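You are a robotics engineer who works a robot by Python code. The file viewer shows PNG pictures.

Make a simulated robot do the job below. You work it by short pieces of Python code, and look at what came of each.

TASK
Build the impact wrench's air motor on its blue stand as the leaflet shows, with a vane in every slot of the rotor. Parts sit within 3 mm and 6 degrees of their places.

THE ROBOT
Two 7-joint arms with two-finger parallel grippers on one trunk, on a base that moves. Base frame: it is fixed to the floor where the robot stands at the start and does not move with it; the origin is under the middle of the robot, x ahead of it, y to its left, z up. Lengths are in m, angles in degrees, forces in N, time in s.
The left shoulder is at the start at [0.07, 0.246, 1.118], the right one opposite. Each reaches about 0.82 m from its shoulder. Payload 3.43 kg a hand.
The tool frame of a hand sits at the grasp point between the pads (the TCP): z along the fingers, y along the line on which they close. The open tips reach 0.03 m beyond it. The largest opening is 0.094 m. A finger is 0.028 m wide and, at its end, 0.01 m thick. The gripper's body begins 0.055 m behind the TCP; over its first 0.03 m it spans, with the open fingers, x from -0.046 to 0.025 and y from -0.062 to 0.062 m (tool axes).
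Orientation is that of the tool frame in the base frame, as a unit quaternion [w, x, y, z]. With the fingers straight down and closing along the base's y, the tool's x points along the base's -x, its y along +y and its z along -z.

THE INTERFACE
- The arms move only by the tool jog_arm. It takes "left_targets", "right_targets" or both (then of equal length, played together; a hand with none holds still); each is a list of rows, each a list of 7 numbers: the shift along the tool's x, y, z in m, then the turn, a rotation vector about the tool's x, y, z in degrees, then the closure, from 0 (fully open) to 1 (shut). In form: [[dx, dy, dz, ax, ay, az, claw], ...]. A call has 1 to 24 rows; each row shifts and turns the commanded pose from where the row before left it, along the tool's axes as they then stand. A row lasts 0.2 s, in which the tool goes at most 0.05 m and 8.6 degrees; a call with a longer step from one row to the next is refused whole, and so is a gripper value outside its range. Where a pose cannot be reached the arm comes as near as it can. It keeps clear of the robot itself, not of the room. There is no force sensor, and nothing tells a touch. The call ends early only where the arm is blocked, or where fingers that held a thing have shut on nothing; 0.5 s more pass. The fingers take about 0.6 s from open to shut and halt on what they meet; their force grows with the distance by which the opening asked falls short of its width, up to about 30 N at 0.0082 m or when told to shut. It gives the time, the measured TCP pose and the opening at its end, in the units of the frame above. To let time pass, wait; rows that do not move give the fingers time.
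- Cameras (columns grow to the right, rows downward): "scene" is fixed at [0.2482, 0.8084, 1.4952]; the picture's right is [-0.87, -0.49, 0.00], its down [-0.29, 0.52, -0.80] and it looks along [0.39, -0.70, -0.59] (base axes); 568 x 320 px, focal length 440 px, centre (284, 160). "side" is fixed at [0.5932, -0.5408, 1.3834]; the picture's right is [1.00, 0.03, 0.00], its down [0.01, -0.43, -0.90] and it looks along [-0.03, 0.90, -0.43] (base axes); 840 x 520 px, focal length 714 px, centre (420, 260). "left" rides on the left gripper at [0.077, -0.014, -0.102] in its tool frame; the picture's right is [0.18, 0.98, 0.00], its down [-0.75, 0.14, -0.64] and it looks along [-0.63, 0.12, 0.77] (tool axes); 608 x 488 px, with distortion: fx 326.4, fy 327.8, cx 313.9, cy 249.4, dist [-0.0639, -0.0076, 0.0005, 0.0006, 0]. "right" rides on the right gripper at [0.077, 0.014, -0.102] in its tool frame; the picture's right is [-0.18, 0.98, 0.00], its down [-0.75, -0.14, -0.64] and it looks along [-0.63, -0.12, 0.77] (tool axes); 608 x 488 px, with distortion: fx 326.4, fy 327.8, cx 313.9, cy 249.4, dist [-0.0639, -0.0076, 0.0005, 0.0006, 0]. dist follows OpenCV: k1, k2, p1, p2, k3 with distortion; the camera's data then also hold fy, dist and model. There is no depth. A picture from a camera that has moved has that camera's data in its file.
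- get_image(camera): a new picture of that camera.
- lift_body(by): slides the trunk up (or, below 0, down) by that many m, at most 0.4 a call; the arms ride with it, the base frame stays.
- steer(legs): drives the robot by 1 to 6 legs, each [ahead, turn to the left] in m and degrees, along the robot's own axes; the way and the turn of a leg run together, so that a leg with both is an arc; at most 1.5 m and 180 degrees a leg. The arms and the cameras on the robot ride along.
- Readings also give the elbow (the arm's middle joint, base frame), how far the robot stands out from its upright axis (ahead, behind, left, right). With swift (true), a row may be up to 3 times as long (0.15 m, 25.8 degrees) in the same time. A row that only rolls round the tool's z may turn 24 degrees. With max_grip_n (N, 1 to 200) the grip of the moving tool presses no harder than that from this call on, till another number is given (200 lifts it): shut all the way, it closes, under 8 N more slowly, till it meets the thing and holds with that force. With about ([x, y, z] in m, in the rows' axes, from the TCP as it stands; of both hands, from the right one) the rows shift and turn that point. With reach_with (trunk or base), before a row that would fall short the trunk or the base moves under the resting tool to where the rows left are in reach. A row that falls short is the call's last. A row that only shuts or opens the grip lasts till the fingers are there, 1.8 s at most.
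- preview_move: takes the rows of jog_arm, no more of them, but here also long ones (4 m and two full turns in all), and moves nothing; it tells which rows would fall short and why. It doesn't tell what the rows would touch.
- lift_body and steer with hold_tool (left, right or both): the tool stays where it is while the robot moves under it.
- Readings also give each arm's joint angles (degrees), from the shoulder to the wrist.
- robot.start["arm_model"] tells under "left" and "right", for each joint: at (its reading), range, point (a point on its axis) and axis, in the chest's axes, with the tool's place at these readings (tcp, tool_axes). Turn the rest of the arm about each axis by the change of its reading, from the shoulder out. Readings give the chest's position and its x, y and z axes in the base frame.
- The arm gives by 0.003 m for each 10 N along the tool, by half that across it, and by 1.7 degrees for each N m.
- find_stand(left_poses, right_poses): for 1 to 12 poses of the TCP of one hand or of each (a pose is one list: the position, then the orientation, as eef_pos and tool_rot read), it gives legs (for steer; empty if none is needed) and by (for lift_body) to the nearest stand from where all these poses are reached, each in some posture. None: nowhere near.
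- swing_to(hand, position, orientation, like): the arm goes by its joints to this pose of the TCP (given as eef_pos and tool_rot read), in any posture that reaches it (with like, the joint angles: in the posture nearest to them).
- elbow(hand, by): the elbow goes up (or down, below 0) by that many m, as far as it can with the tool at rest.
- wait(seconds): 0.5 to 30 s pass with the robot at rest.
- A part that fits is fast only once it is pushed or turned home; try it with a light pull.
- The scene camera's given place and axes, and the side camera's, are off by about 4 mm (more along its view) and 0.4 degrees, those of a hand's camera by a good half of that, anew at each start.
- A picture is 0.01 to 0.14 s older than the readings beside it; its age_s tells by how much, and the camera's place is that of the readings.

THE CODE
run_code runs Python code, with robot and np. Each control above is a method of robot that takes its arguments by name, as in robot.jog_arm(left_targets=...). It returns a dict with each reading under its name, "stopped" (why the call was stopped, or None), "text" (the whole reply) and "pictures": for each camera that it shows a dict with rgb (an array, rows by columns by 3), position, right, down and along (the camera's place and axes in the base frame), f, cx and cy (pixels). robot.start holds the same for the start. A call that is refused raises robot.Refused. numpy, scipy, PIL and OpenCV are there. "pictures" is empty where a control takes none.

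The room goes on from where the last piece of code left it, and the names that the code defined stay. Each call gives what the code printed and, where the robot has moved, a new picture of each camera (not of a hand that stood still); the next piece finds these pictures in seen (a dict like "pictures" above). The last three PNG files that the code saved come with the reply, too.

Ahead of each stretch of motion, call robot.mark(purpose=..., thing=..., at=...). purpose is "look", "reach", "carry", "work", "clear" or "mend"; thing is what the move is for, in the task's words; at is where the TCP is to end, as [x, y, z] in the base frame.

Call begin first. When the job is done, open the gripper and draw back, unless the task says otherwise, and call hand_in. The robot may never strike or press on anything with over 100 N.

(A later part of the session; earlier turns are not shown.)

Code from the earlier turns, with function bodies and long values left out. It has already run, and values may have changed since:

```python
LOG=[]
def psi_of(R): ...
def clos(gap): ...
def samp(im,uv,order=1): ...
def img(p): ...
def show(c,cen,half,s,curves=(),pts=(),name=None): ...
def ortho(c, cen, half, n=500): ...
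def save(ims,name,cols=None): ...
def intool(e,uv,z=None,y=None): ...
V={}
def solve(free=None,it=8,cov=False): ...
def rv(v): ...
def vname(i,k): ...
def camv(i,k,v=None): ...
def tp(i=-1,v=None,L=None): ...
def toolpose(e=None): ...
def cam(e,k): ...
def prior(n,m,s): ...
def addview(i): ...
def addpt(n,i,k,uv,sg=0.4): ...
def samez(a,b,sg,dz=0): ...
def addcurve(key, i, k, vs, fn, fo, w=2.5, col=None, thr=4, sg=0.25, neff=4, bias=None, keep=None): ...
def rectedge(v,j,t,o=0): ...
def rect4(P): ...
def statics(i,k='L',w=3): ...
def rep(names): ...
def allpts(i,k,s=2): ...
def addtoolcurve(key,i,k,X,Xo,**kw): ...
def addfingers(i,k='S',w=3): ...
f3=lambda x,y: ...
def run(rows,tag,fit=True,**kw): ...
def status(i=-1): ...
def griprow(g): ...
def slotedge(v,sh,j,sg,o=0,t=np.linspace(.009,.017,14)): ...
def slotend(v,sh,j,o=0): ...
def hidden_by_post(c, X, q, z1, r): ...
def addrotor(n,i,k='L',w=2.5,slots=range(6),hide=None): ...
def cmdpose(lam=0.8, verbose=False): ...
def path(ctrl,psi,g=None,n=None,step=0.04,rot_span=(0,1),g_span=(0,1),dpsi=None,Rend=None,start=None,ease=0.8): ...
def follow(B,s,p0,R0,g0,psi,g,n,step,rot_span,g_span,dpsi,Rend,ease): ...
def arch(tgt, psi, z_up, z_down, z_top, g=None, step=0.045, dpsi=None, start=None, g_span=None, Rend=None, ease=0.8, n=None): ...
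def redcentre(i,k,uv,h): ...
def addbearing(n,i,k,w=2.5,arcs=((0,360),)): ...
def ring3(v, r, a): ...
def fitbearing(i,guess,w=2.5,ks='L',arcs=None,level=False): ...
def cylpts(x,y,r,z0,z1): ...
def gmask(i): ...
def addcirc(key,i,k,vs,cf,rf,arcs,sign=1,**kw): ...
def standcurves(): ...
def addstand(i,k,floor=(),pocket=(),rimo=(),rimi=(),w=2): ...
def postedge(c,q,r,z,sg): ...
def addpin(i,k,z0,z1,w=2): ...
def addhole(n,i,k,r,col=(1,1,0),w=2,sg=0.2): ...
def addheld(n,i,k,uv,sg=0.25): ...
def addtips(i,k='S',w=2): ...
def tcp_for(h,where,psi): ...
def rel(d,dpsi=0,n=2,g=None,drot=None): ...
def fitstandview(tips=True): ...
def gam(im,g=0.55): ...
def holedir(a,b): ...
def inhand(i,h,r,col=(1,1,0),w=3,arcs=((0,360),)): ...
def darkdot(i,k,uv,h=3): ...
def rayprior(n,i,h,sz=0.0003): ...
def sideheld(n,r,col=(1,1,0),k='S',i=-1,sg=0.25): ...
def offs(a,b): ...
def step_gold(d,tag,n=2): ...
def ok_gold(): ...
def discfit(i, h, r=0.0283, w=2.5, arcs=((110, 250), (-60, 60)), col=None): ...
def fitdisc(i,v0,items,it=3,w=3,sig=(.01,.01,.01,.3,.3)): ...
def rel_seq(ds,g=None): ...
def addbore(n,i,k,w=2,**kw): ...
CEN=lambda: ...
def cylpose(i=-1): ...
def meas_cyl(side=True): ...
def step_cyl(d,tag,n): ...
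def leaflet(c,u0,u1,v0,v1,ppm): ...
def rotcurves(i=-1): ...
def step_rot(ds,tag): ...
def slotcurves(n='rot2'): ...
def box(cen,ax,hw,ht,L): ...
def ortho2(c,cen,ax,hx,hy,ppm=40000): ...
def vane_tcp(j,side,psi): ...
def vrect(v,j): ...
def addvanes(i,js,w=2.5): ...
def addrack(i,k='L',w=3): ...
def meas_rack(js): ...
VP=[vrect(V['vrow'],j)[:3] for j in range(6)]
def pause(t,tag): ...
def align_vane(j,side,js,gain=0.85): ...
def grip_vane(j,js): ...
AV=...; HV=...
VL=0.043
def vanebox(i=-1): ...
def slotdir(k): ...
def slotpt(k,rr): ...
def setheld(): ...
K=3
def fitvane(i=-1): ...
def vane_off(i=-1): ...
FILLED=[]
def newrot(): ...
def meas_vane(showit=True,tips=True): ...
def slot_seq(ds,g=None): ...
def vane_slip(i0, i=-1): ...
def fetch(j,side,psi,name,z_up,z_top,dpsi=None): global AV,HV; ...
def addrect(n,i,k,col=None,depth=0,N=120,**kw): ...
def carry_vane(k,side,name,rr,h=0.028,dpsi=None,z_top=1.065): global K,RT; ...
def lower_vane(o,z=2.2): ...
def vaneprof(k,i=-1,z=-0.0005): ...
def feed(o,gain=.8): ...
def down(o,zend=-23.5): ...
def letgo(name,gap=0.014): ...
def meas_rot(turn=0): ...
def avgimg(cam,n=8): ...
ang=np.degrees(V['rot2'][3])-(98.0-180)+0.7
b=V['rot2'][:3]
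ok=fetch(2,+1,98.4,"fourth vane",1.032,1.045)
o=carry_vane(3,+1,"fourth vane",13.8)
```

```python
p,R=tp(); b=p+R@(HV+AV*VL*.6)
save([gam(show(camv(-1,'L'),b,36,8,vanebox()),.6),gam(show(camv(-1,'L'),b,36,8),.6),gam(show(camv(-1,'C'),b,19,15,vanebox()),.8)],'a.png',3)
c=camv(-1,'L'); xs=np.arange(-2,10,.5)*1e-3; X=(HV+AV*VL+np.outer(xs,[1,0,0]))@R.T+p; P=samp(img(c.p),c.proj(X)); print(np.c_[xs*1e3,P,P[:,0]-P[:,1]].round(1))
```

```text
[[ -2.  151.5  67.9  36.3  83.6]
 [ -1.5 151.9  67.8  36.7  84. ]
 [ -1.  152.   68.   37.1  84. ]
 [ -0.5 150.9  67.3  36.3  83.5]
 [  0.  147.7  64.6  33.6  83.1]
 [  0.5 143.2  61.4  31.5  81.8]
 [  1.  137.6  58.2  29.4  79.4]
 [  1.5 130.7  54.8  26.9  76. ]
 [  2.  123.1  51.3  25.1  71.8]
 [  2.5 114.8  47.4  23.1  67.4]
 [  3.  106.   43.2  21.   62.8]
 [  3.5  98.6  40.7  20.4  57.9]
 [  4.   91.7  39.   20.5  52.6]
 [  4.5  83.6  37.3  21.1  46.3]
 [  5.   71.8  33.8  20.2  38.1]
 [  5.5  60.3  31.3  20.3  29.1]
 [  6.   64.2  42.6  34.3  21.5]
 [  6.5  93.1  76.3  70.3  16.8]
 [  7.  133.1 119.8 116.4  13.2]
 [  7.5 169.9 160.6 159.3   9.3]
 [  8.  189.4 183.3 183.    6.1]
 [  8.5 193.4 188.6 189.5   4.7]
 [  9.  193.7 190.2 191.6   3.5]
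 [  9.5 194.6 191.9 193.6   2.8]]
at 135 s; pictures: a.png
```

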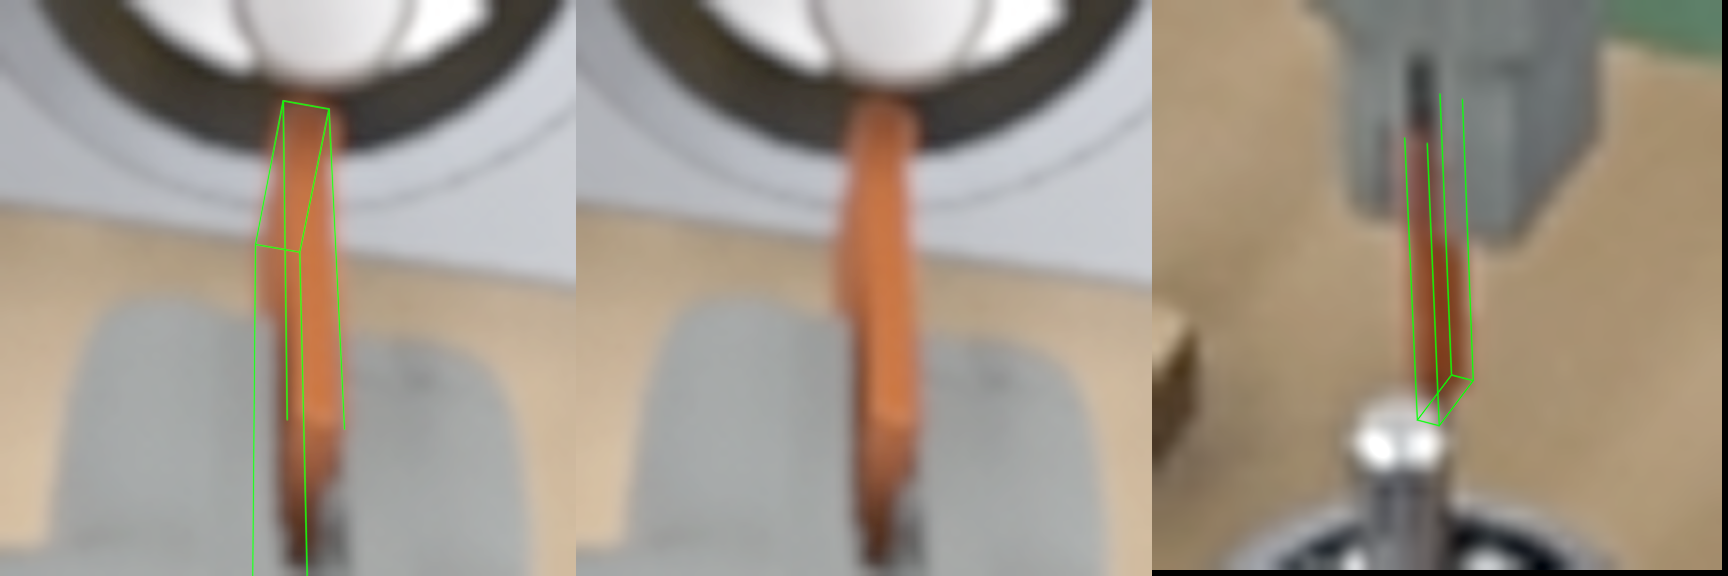

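```python
RT=14.0
def lower2(o,z=2.0):
    p,R=tp(); d=slotdir(K); yaw=(psi_of(R)-np.degrees(np.arctan2(d[1],d[0]))+90)%180-90
    dr=(RT-o[0])*.55; dt=-o[1]*.55-np.radians(yaw)*10; dz=z-o[2]
    rows=slot_seq([[dr,dt,dz*f] for f in(.2,.55,.85,1)])
    for w in rows: w[5]+=float(yaw/4)
    r=run(rows,'vane at slot'); return meas_vane()
o=lower2(o)
```

```text
aim [ 613.93  248.44 1024.33] psi 97.75 [0.2  0.03]
90 vane at slot est [ 612.9   247.61 1026.14] psi 97.77 tilt [0.07 0.14]
   stopped None t 136.6 read [0.6131, 0.2481, 1.0256] gap 0.0024 q [157.1, 16.8, -14.0, 110.7, -0.7, -50.6, -63.5] chest z 1.1976
90 vane at slot est [ 612.94  247.67 1026.2 ] psi 97.78 tilt [0.06 0.13]
   rotor moved [ 0.2  -0.07] turned 0.04 to 97.79 N 157 sd [0.05 0.05 0.05 2.83]
vane r 14.63 t -1.15 z 3.89 yaw -0.01 lean [0.06 0.08]
at 137 s; pictures: scene, left, side, a.png
```

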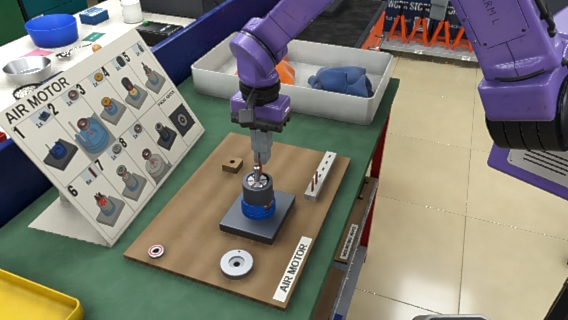

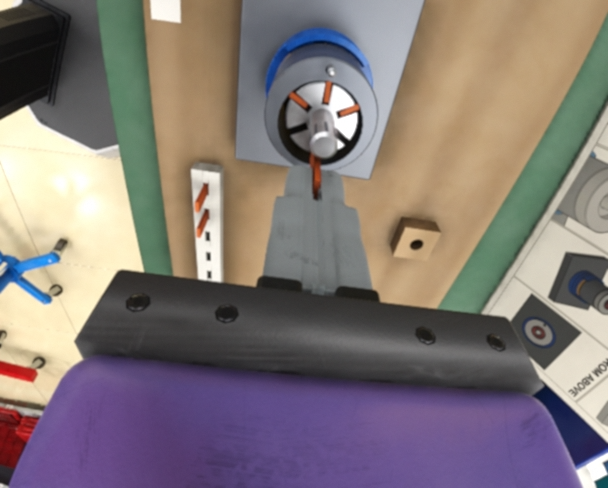

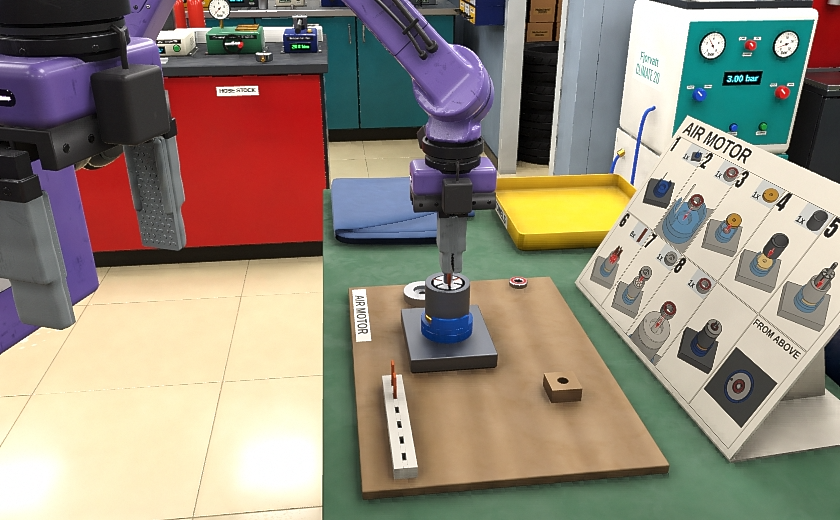

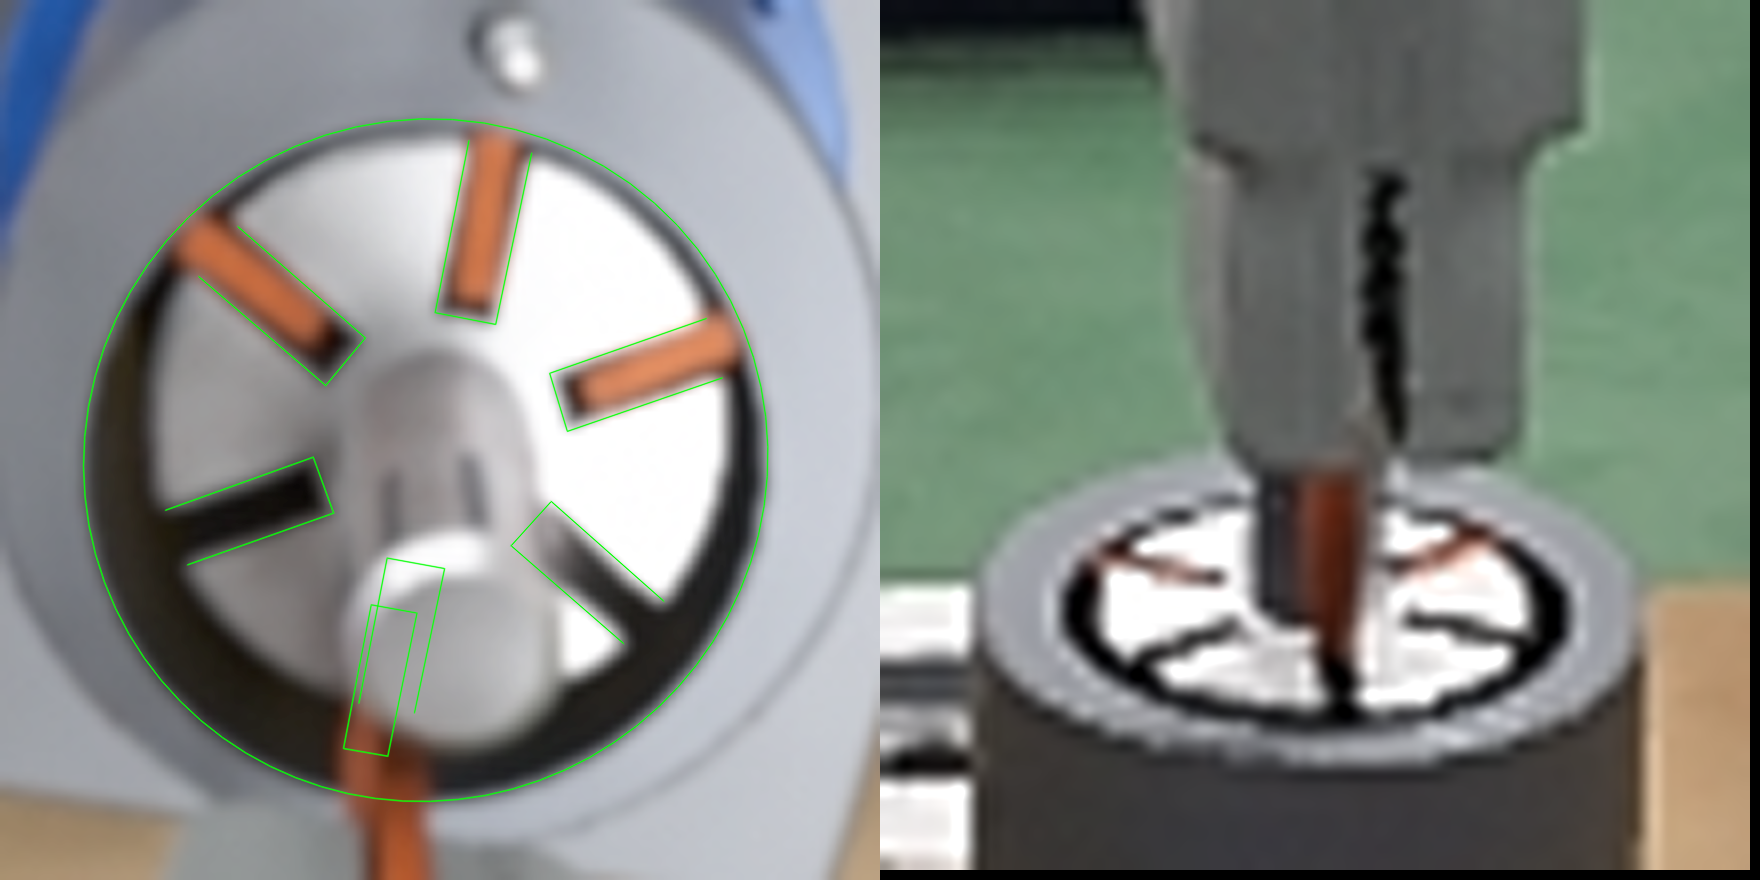

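```python
o=feed(o,.7)
```

```text
aim [ 613.67  248.25 1019.91] psi 97.78 [0.06 0.13]
91 vane feed est [ 614.33  249.51 1019.37] psi 97.84 tilt [0.01 0.02]
   stopped None t 137.6 read [0.6143, 0.2485, 1.0203] gap 0.0024 q [156.1, 17.3, -14.0, 110.3, -1.1, -49.7, -63.9] chest z 1.1976
91 vane feed est [ 614.32  249.49 1019.36] psi 97.84 tilt [0.02 0.02]
   rotor moved [0.04 0.25] turned 0.18 to 97.97 N 158 sd [0.05 0.05 0.05 2.78]
vane r 13.35 t 0.29 z -2.97 yaw -0.13 lean [0.16 0.02]
at 138 s; pictures: scene, left, side, a.png
```

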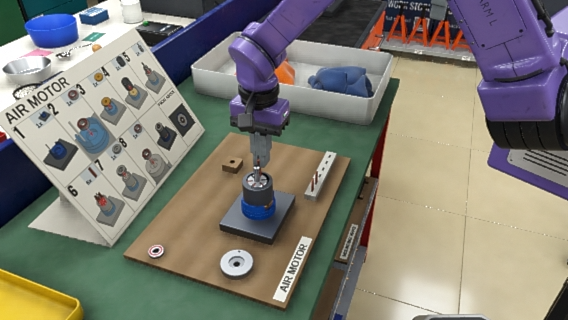

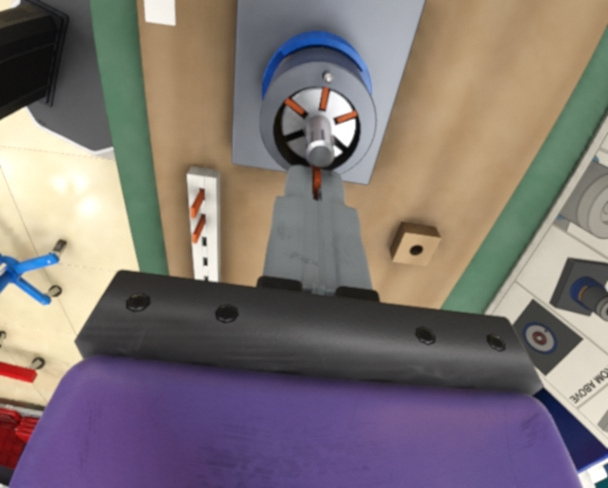

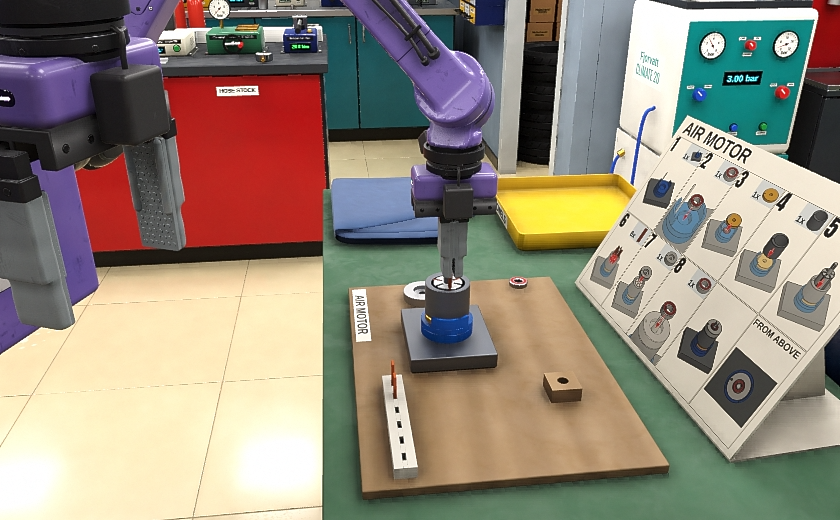

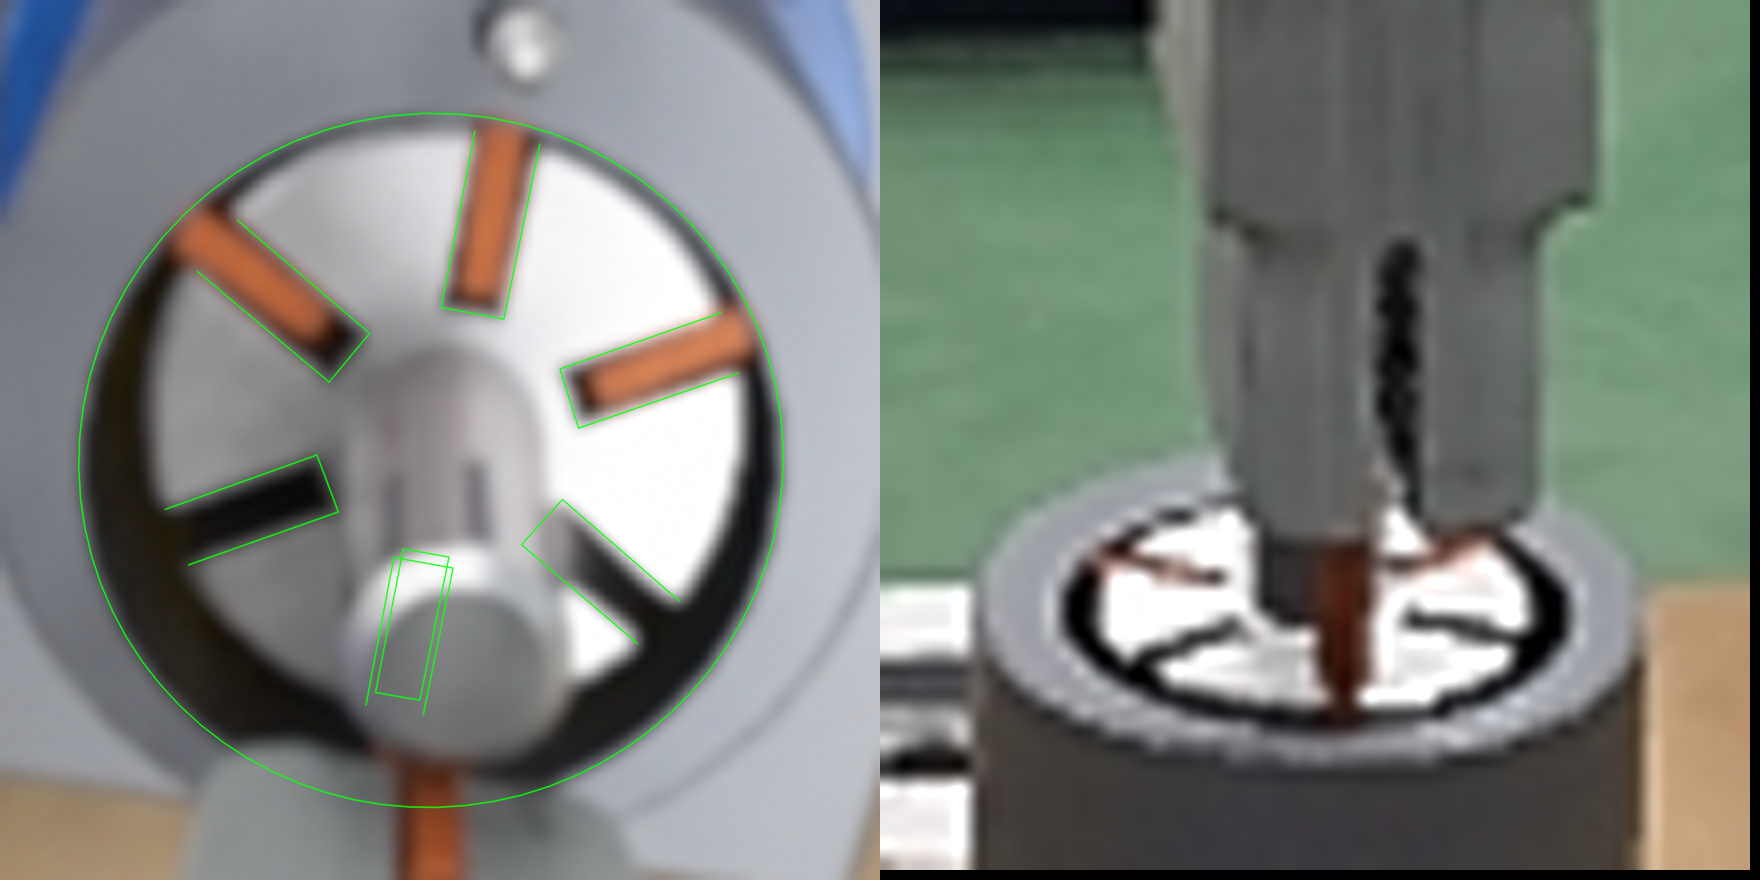

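```python
RT=13.4; o=down(o,-24.8)
if o[2]<-23 and o[0]<14.2: o=letgo("fourth vane",0.016)
```

```text
aim [614.17 249.41 997.53] psi 97.84 [0.02 0.02]
92 vane down est [614.54 249.5  997.1 ] psi 97.80 tilt [0.08 0.  ]
   stopped None t 138.9 read [0.6144, 0.25, 0.998] gap 0.0024 q [152.8, 17.9, -13.6, 110.3, -2.5, -45.9, -64.6] chest z 1.1976
92 vane down est [614.56 249.53 997.13] psi 97.81 tilt [ 0.07 -0.  ]
   rotor moved [0.19 0.12] turned 0.32 to 98.30 N 144 sd [0.05 0.05 0.05 2.81]
vane r 13.47 t 0.31 z -25.20 yaw -0.49 lean [0.19 0.07]
aim [614.56 249.53 997.13] psi 97.81 [ 0.07 -0.  ]
93 vane released est [614.75 249.52 996.83] psi 97.81 tilt [0.07 0.  ]
   stopped None t 139.4 read [0.6146, 0.2501, 0.9978] gap 0.0161 q [152.8, 18.0, -13.6, 110.3, -2.5, -45.9, -64.6] chest z 1.1976
93 vane released est [614.75 249.52 996.83] psi 97.81 tilt [ 0.07 -0.  ]
   rotor moved [-0.01 -0.04] turned 0.06 to 98.35 N 139 sd [0.05 0.05 0.05 2.81]
vane r 13.47 t 0.49 z -25.50 yaw -0.54 lean [0.19 0.06]
at 139 s; pictures: scene, left, side, a.png
```

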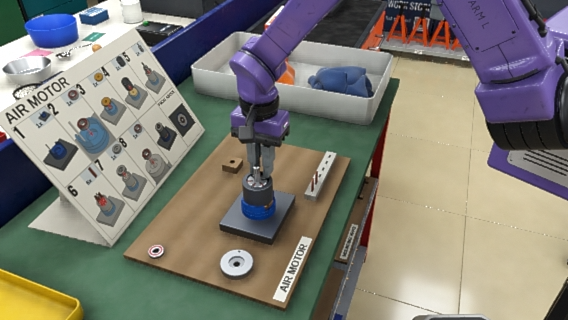

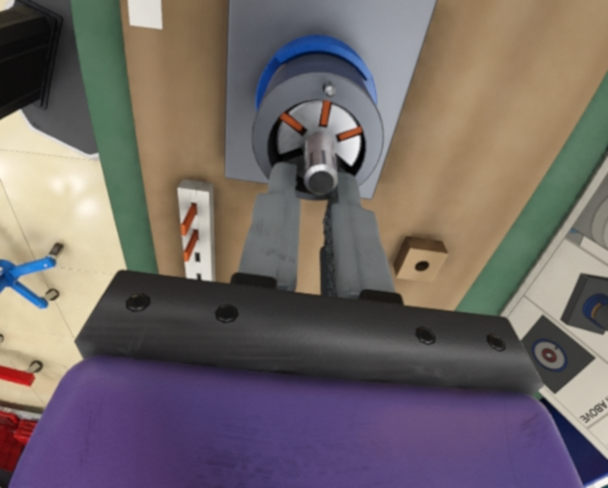

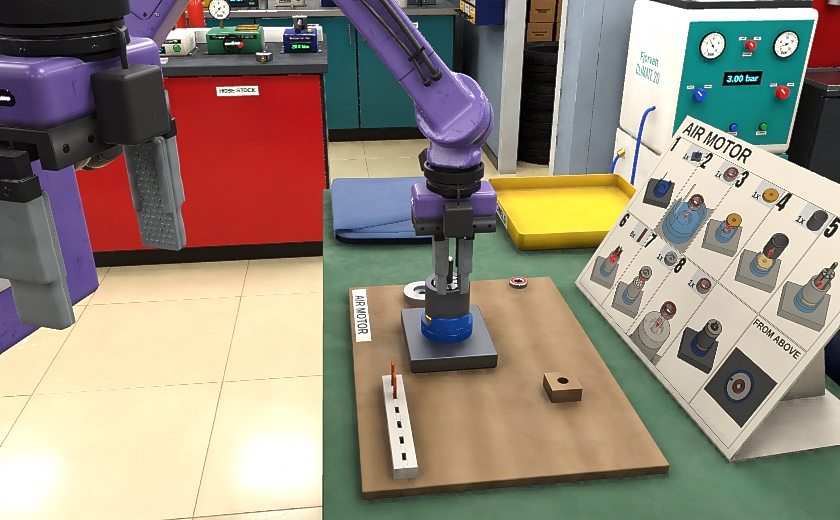

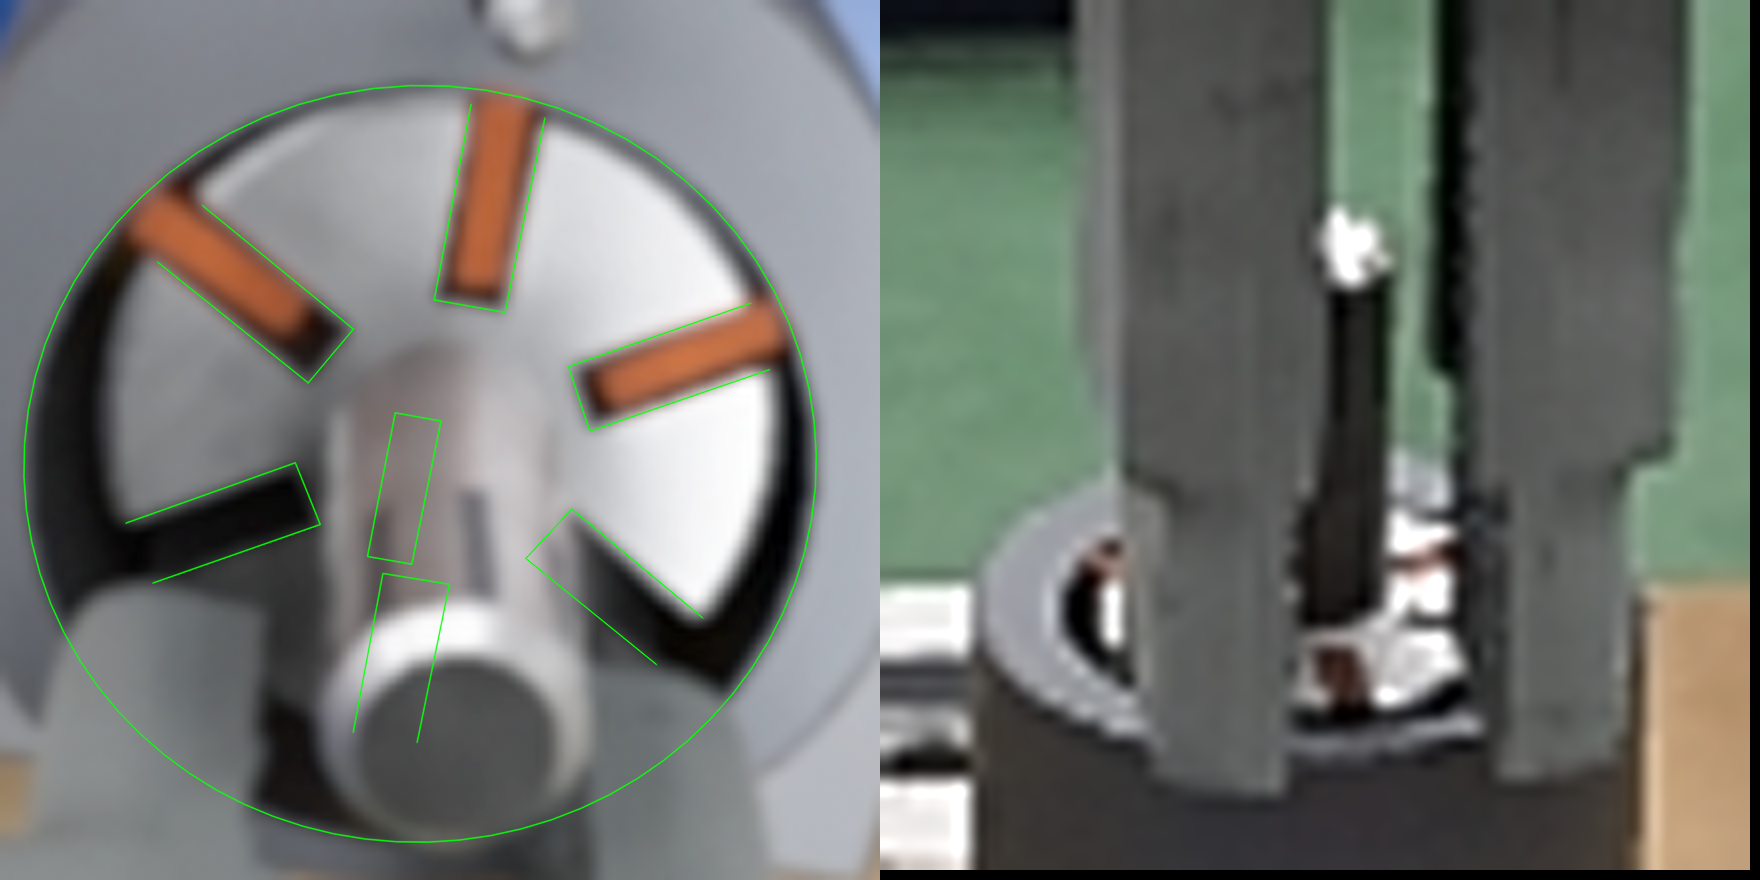

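```python
ok=fetch(1,+1,98.4,"fifth vane",1.003,1.016); print(ok,HV,AV)
if ok:
    o=carry_vane(2,+1,"fifth vane",13.8); ym,xo=fitvane()
    for k in FILLED: print(k,vaneprof(k)[:2])
```

```text
aim [551.12 128.55 930.61] psi 98.40 [ 0.01 -0.13]
94 at vane 1 est [551.49 129.44 931.4 ] psi 98.17 tilt [-0.26 -0.1 ]
   stopped None t 141.3 read [0.5511, 0.1283, 0.9318] gap 0.0192 q [144.8, 4.4, 0.1, 121.2, -1.3, -27.7, -54.6] chest z 1.1976
94 at vane 1 est [551.35 129.23 931.03] psi 98.22 tilt [-0.19 -0.13]
vane in tool [ 8.46 -1.   17.31]
aim [550.71 128.36 930.43] psi 98.22 [-0.19 -0.13]
95 align vane 1 est [550.62 129.13 931.02] psi 98.17 tilt [-0.26 -0.18]
   stopped None t 141.8 read [0.5492, 0.1285, 0.9329] gap 0.0192 q [144.9, 4.3, 0.2, 121.4, -1.3, -27.6, -54.6] chest z 1.1976
95 align vane 1 est [550.52 128.85 930.79] psi 98.23 tilt [-0.21 -0.19]
vane in tool [ 8.74 -0.12 17.05]
aim [550.52 128.85 930.79] psi 98.23 [-0.21 -0.19]
96 grip vane 1 est [550.79 128.93 930.96] psi 98.17 tilt [-0.26 -0.19]
   stopped None t 142.8 read [0.5494, 0.1284, 0.9328] gap 0.0023 q [144.9, 4.3, 0.2, 121.3, -1.3, -27.6, -54.6] chest z 1.1976
96 grip vane 1 est [550.7  128.7  930.71] psi 98.23 tilt [-0.22 -0.22]
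vane in tool [ 8.92 -0.27 16.97]
True [ 0.0089 -0.0001  0.017 ] [0.0032 0.     1.    ]
aim [ 593.47  259.23 1052.05] psi 38.31 [-0.21 -0.2 ]
97 vane over slot est [ 590.78  257.21 1051.13] psi 38.42 tilt [-0.14 -0.22]
   stopped None t 146.0 read [0.5902, 0.2574, 1.0509] gap 0.0023 q [168.4, 33.0, -9.7, 114.9, -21.2, -61.7, -103.0] chest z 1.1975
97 vane over slot est [ 590.78  257.21 1051.13] psi 38.42 tilt [-0.14 -0.22]
   rotor moved [-0.12 -0.19] turned -0.11 to 98.25 N 157 sd [0.06 0.07 0.05 3.96]
vane r 16.56 t -0.16 z 26.95 yaw 0.17 lean [0.06 0.09]
vane y -1.46..1.33 mid -0.07; end x off -0.00
5 (np.float64(9.5), np.float64(19.25))
0 (np.float64(9.25), np.float64(18.75))
1 (np.float64(10.5), np.float64(20.5))
3 (np.float64(9.75), np.float64(18.000000000000004))
at 146 s; pictures: scene, left, side, a.png
```

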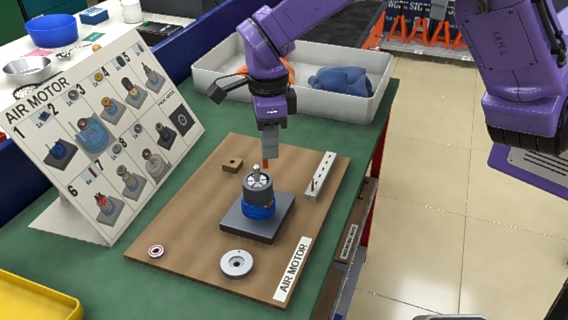

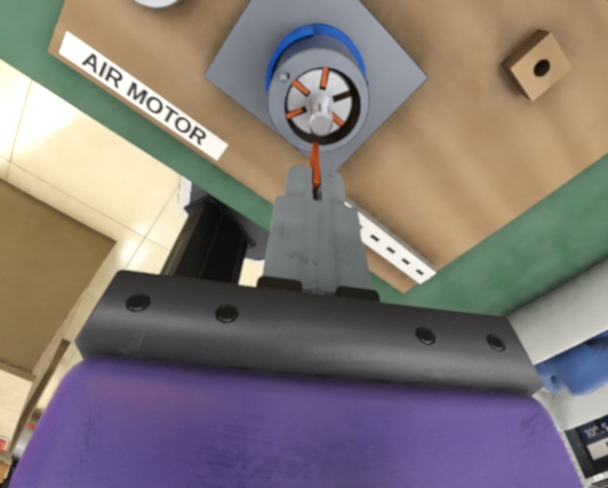

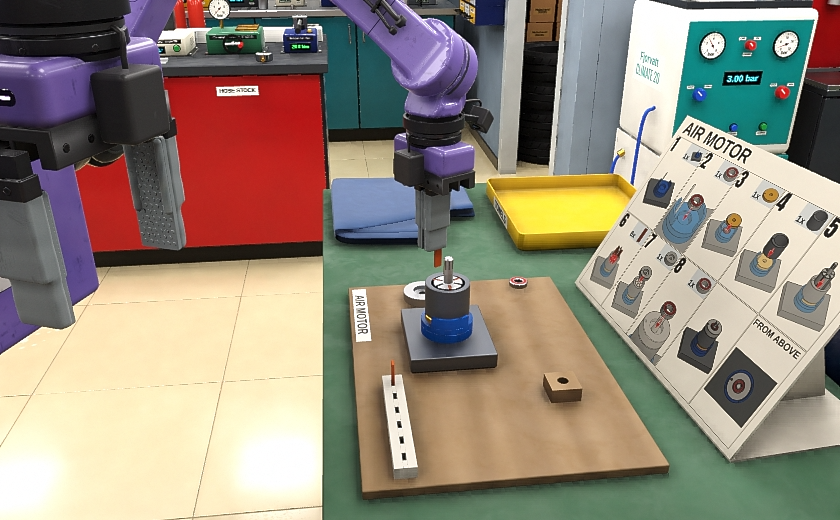

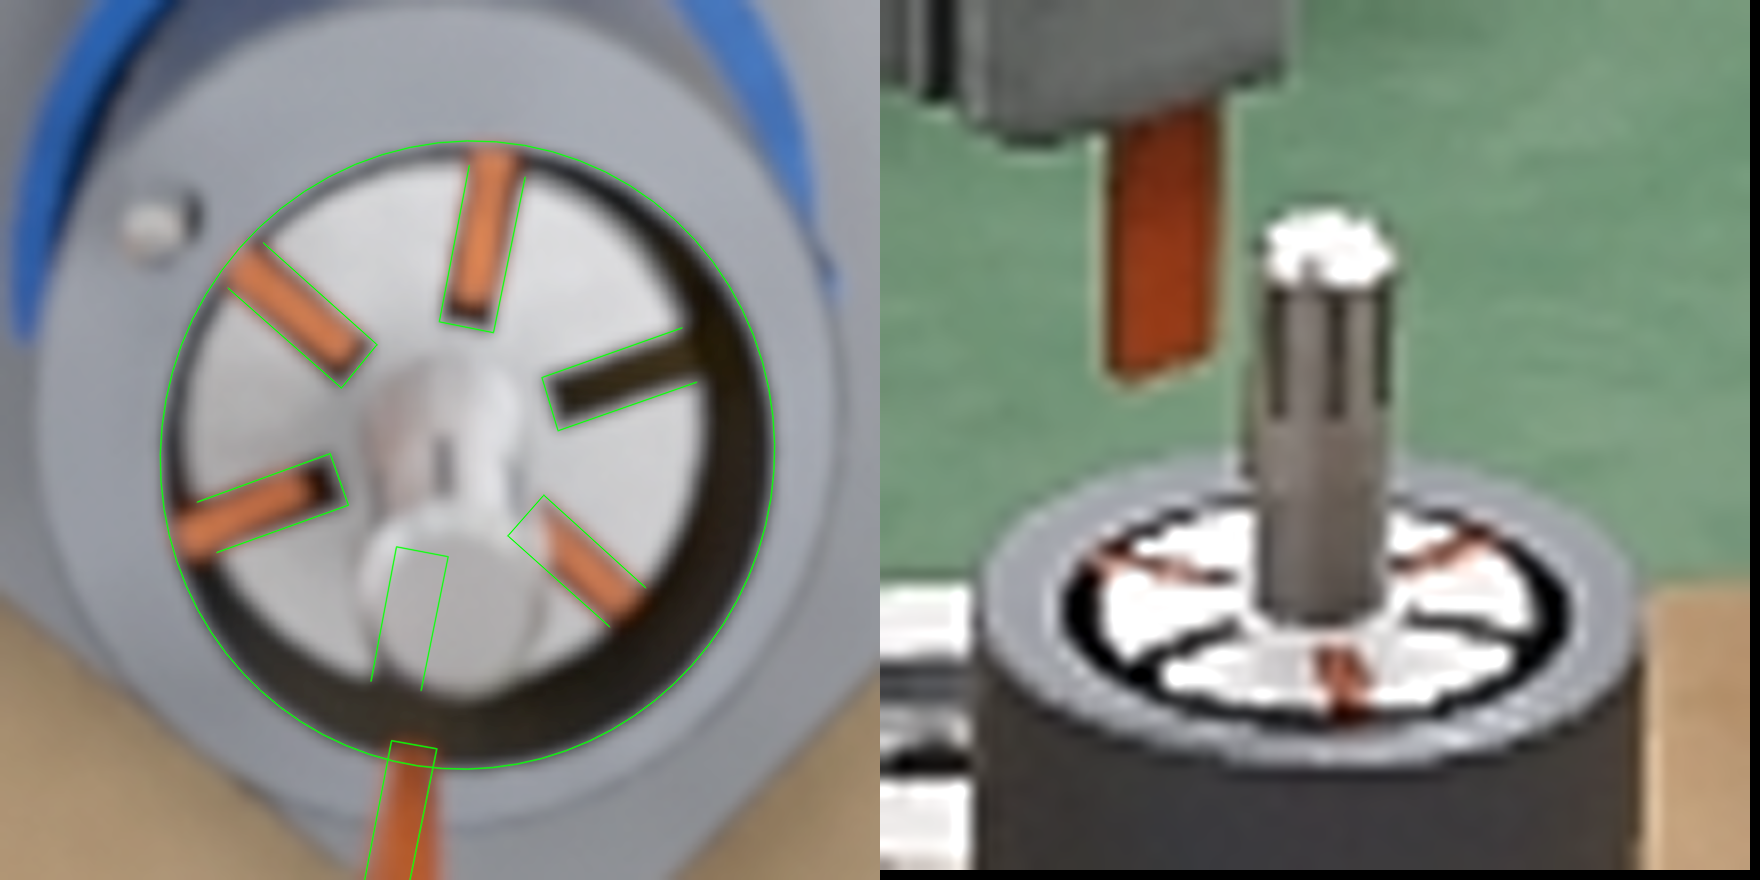

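```python
RT=13.8; o=lower2(o)
```

```text
aim [ 592.    258.07 1026.18] psi 38.25 [-0.14 -0.22]
98 vane at slot est [ 593.11  258.33 1027.15] psi 38.49 tilt [-0.23 -0.3 ]
   stopped None t 147.2 read [0.5911, 0.2582, 1.0273] gap 0.0023 q [164.8, 33.8, -9.7, 114.8, -24.0, -57.6, -103.4] chest z 1.1975
98 vane at slot est [ 593.11  258.33 1027.15] psi 38.49 tilt [-0.23 -0.3 ]
   rotor moved [0.09 0.02] turned 0.17 to 98.41 N 158 sd [0.06 0.06 0.05 3.52]
vane r 14.25 t 0.32 z 2.95 yaw 0.07 lean [0.19 0.09]
at 147 s; pictures: scene, left, side, a.png
```

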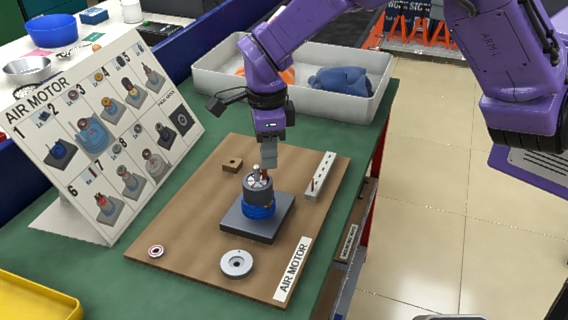

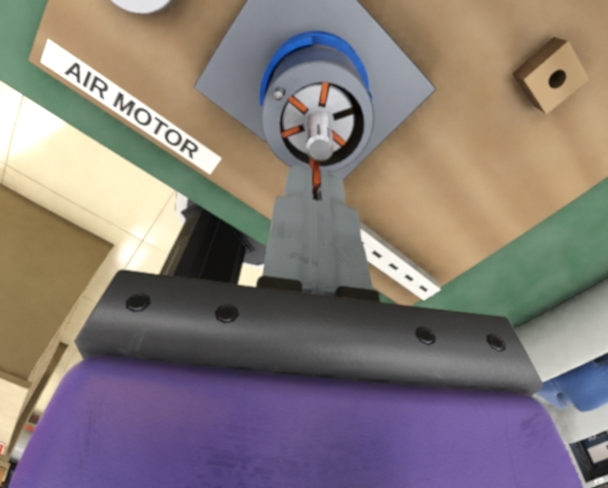

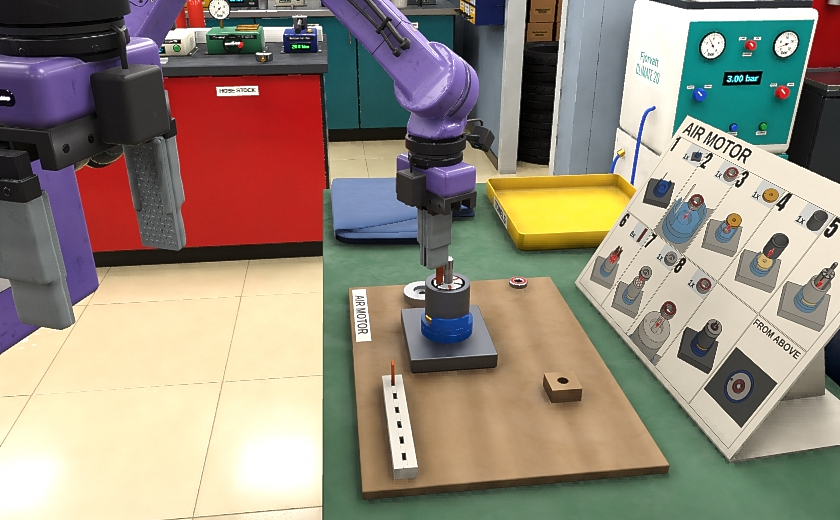

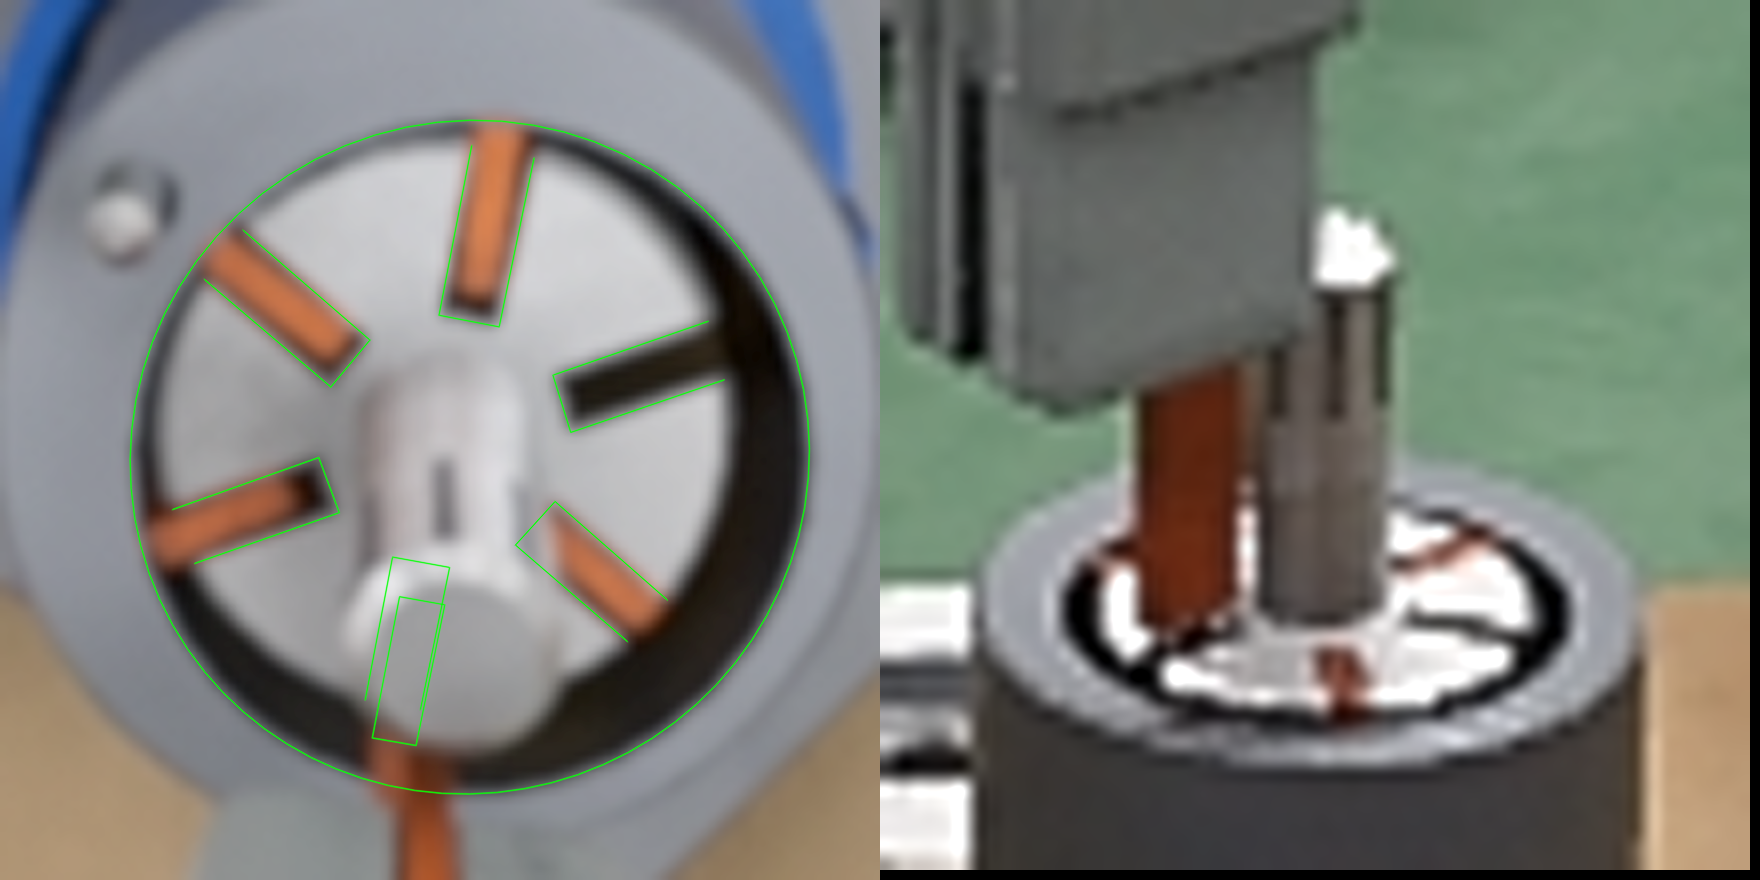

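```python
RT=13.9; o=feed(o,.6)
if o[2]<-2.0 and abs(o[1])<0.7:
    RT=13.2; o=down(o,-23.3)
    if o[2]<-22 and o[0]<14.2: o=letgo("fifth vane",0.016)
```

```text
aim [ 593.18  258.63 1021.8 ] psi 38.49 [-0.23 -0.3 ]
99 vane feed est [ 592.95  259.3  1022.28] psi 38.47 tilt [-0.18 -0.3 ]
   stopped None t 148.3 read [0.5916, 0.2598, 1.0224] gap 0.0023 q [164.3, 34.0, -9.8, 115.0, -24.7, -56.6, -103.6] chest z 1.1975
99 vane feed est [ 592.95  259.3  1022.28] psi 38.47 tilt [-0.18 -0.3 ]
   rotor moved [ 0.04 -0.07] turned -0.11 to 98.31 N 157 sd [0.05 0.06 0.05 3.41]
vane r 13.72 t -0.56 z -1.92 yaw 0.16 lean [0.15 0.12]
at 148 s; pictures: scene, left, side, a.png
```

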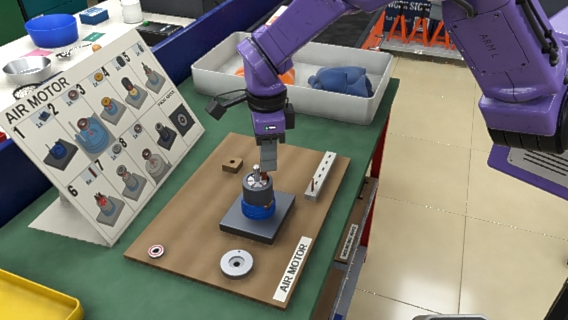

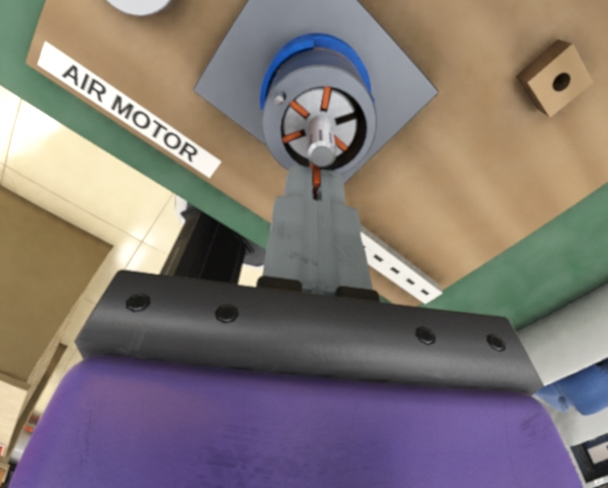

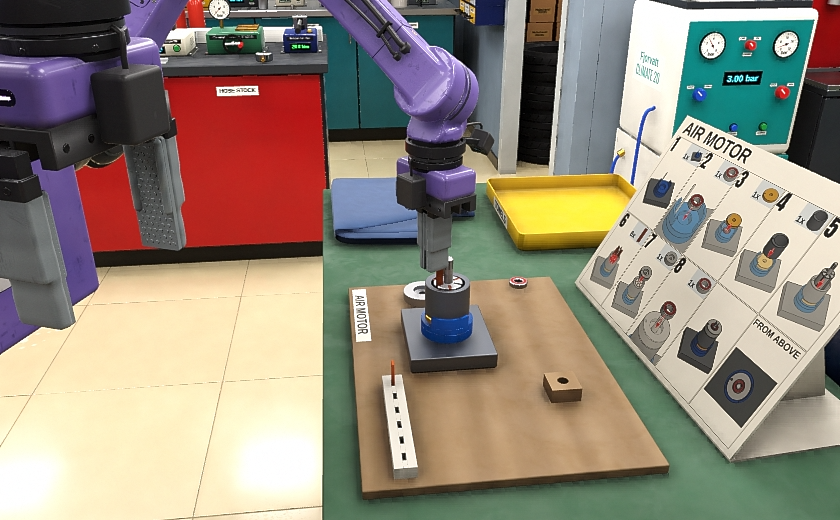

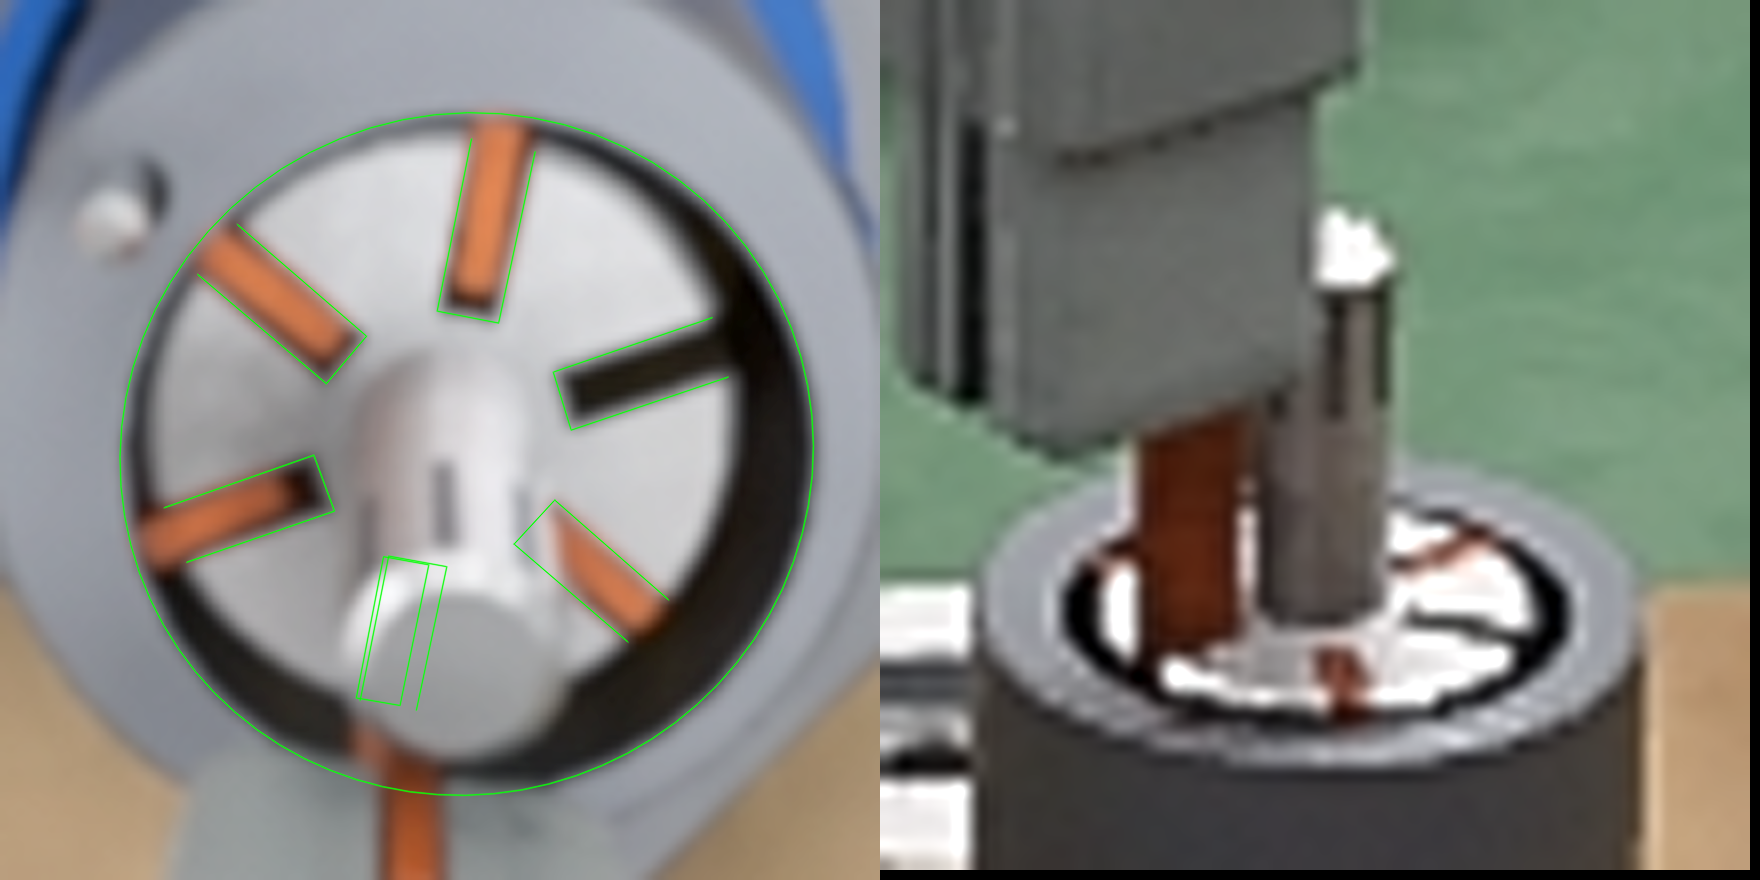

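```python
r=run(slot_seq([[0,.4,-1.2],[0,.4,-4]]),'vane feed'); LOG[-1]['contact']=True; o=meas_vane()
if o[2]<-4.5:
    RT=13.2; o=down(o,-23.3)
    if o[2]<-22 and o[0]<14.2: o=letgo("fifth vane",0.016)
```

```text
aim [ 593.2   258.98 1018.28] psi 38.47 [-0.18 -0.3 ]
100 vane feed est [ 592.72  258.85 1018.28] psi 38.46 tilt [-0.24 -0.24]
   stopped None t 149.0 read [0.5922, 0.259, 1.0187] gap 0.0023 q [163.7, 34.0, -9.8, 115.0, -25.1, -56.0, -103.6] chest z 1.1975
100 vane feed est [ 592.72  258.85 1018.28] psi 38.46 tilt [-0.24 -0.24]
   rotor moved [ 0.05 -0.04] turned 0.01 to 98.32 N 157 sd [0.05 0.06 0.05 3.34]
vane r 14.20 t -0.50 z -5.92 yaw 0.14 lean [0.15 0.04]
aim [ 593.24  258.95 1000.9 ] psi 38.46 [-0.24 -0.24]
101 vane down est [ 593.54  259.76 1001.71] psi 38.47 tilt [-0.13 -0.29]
   stopped None t 150.2 read [0.5934, 0.2595, 1.0012] gap 0.0023 q [161.1, 34.6, -9.7, 114.9, -27.0, -53.1, -103.9] chest z 1.1975
101 vane down est [ 593.54  259.76 1001.71] psi 38.47 tilt [-0.13 -0.29]
   rotor moved [-0.07 -0.05] turned 0.38 to 98.70 N 144 sd [0.05 0.05 0.05 3.24]
vane r 12.85 t -0.68 z -22.48 yaw -0.22 lean [0.1  0.15]
aim [ 593.54  259.76 1001.71] psi 38.47 [-0.13 -0.29]
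102 vane released est [ 593.56  260.   1001.46] psi 38.47 tilt [-0.12 -0.32]
   stopped None t 150.8 read [0.5934, 0.2597, 1.001] gap 0.0163 q [161.1, 34.6, -9.7, 114.9, -27.1, -53.1, -103.9] chest z 1.1974
102 vane released est [ 593.56  260.   1001.46] psi 38.47 tilt [-0.12 -0.32]
   rotor moved [-0.05  0.06] turned -0.21 to 98.48 N 144 sd [0.05 0.05 0.05 3.28]
vane r 12.70 t -0.70 z -22.73 yaw -0.02 lean [0.11 0.17]
at 151 s; pictures: scene, left, side, a.png
```

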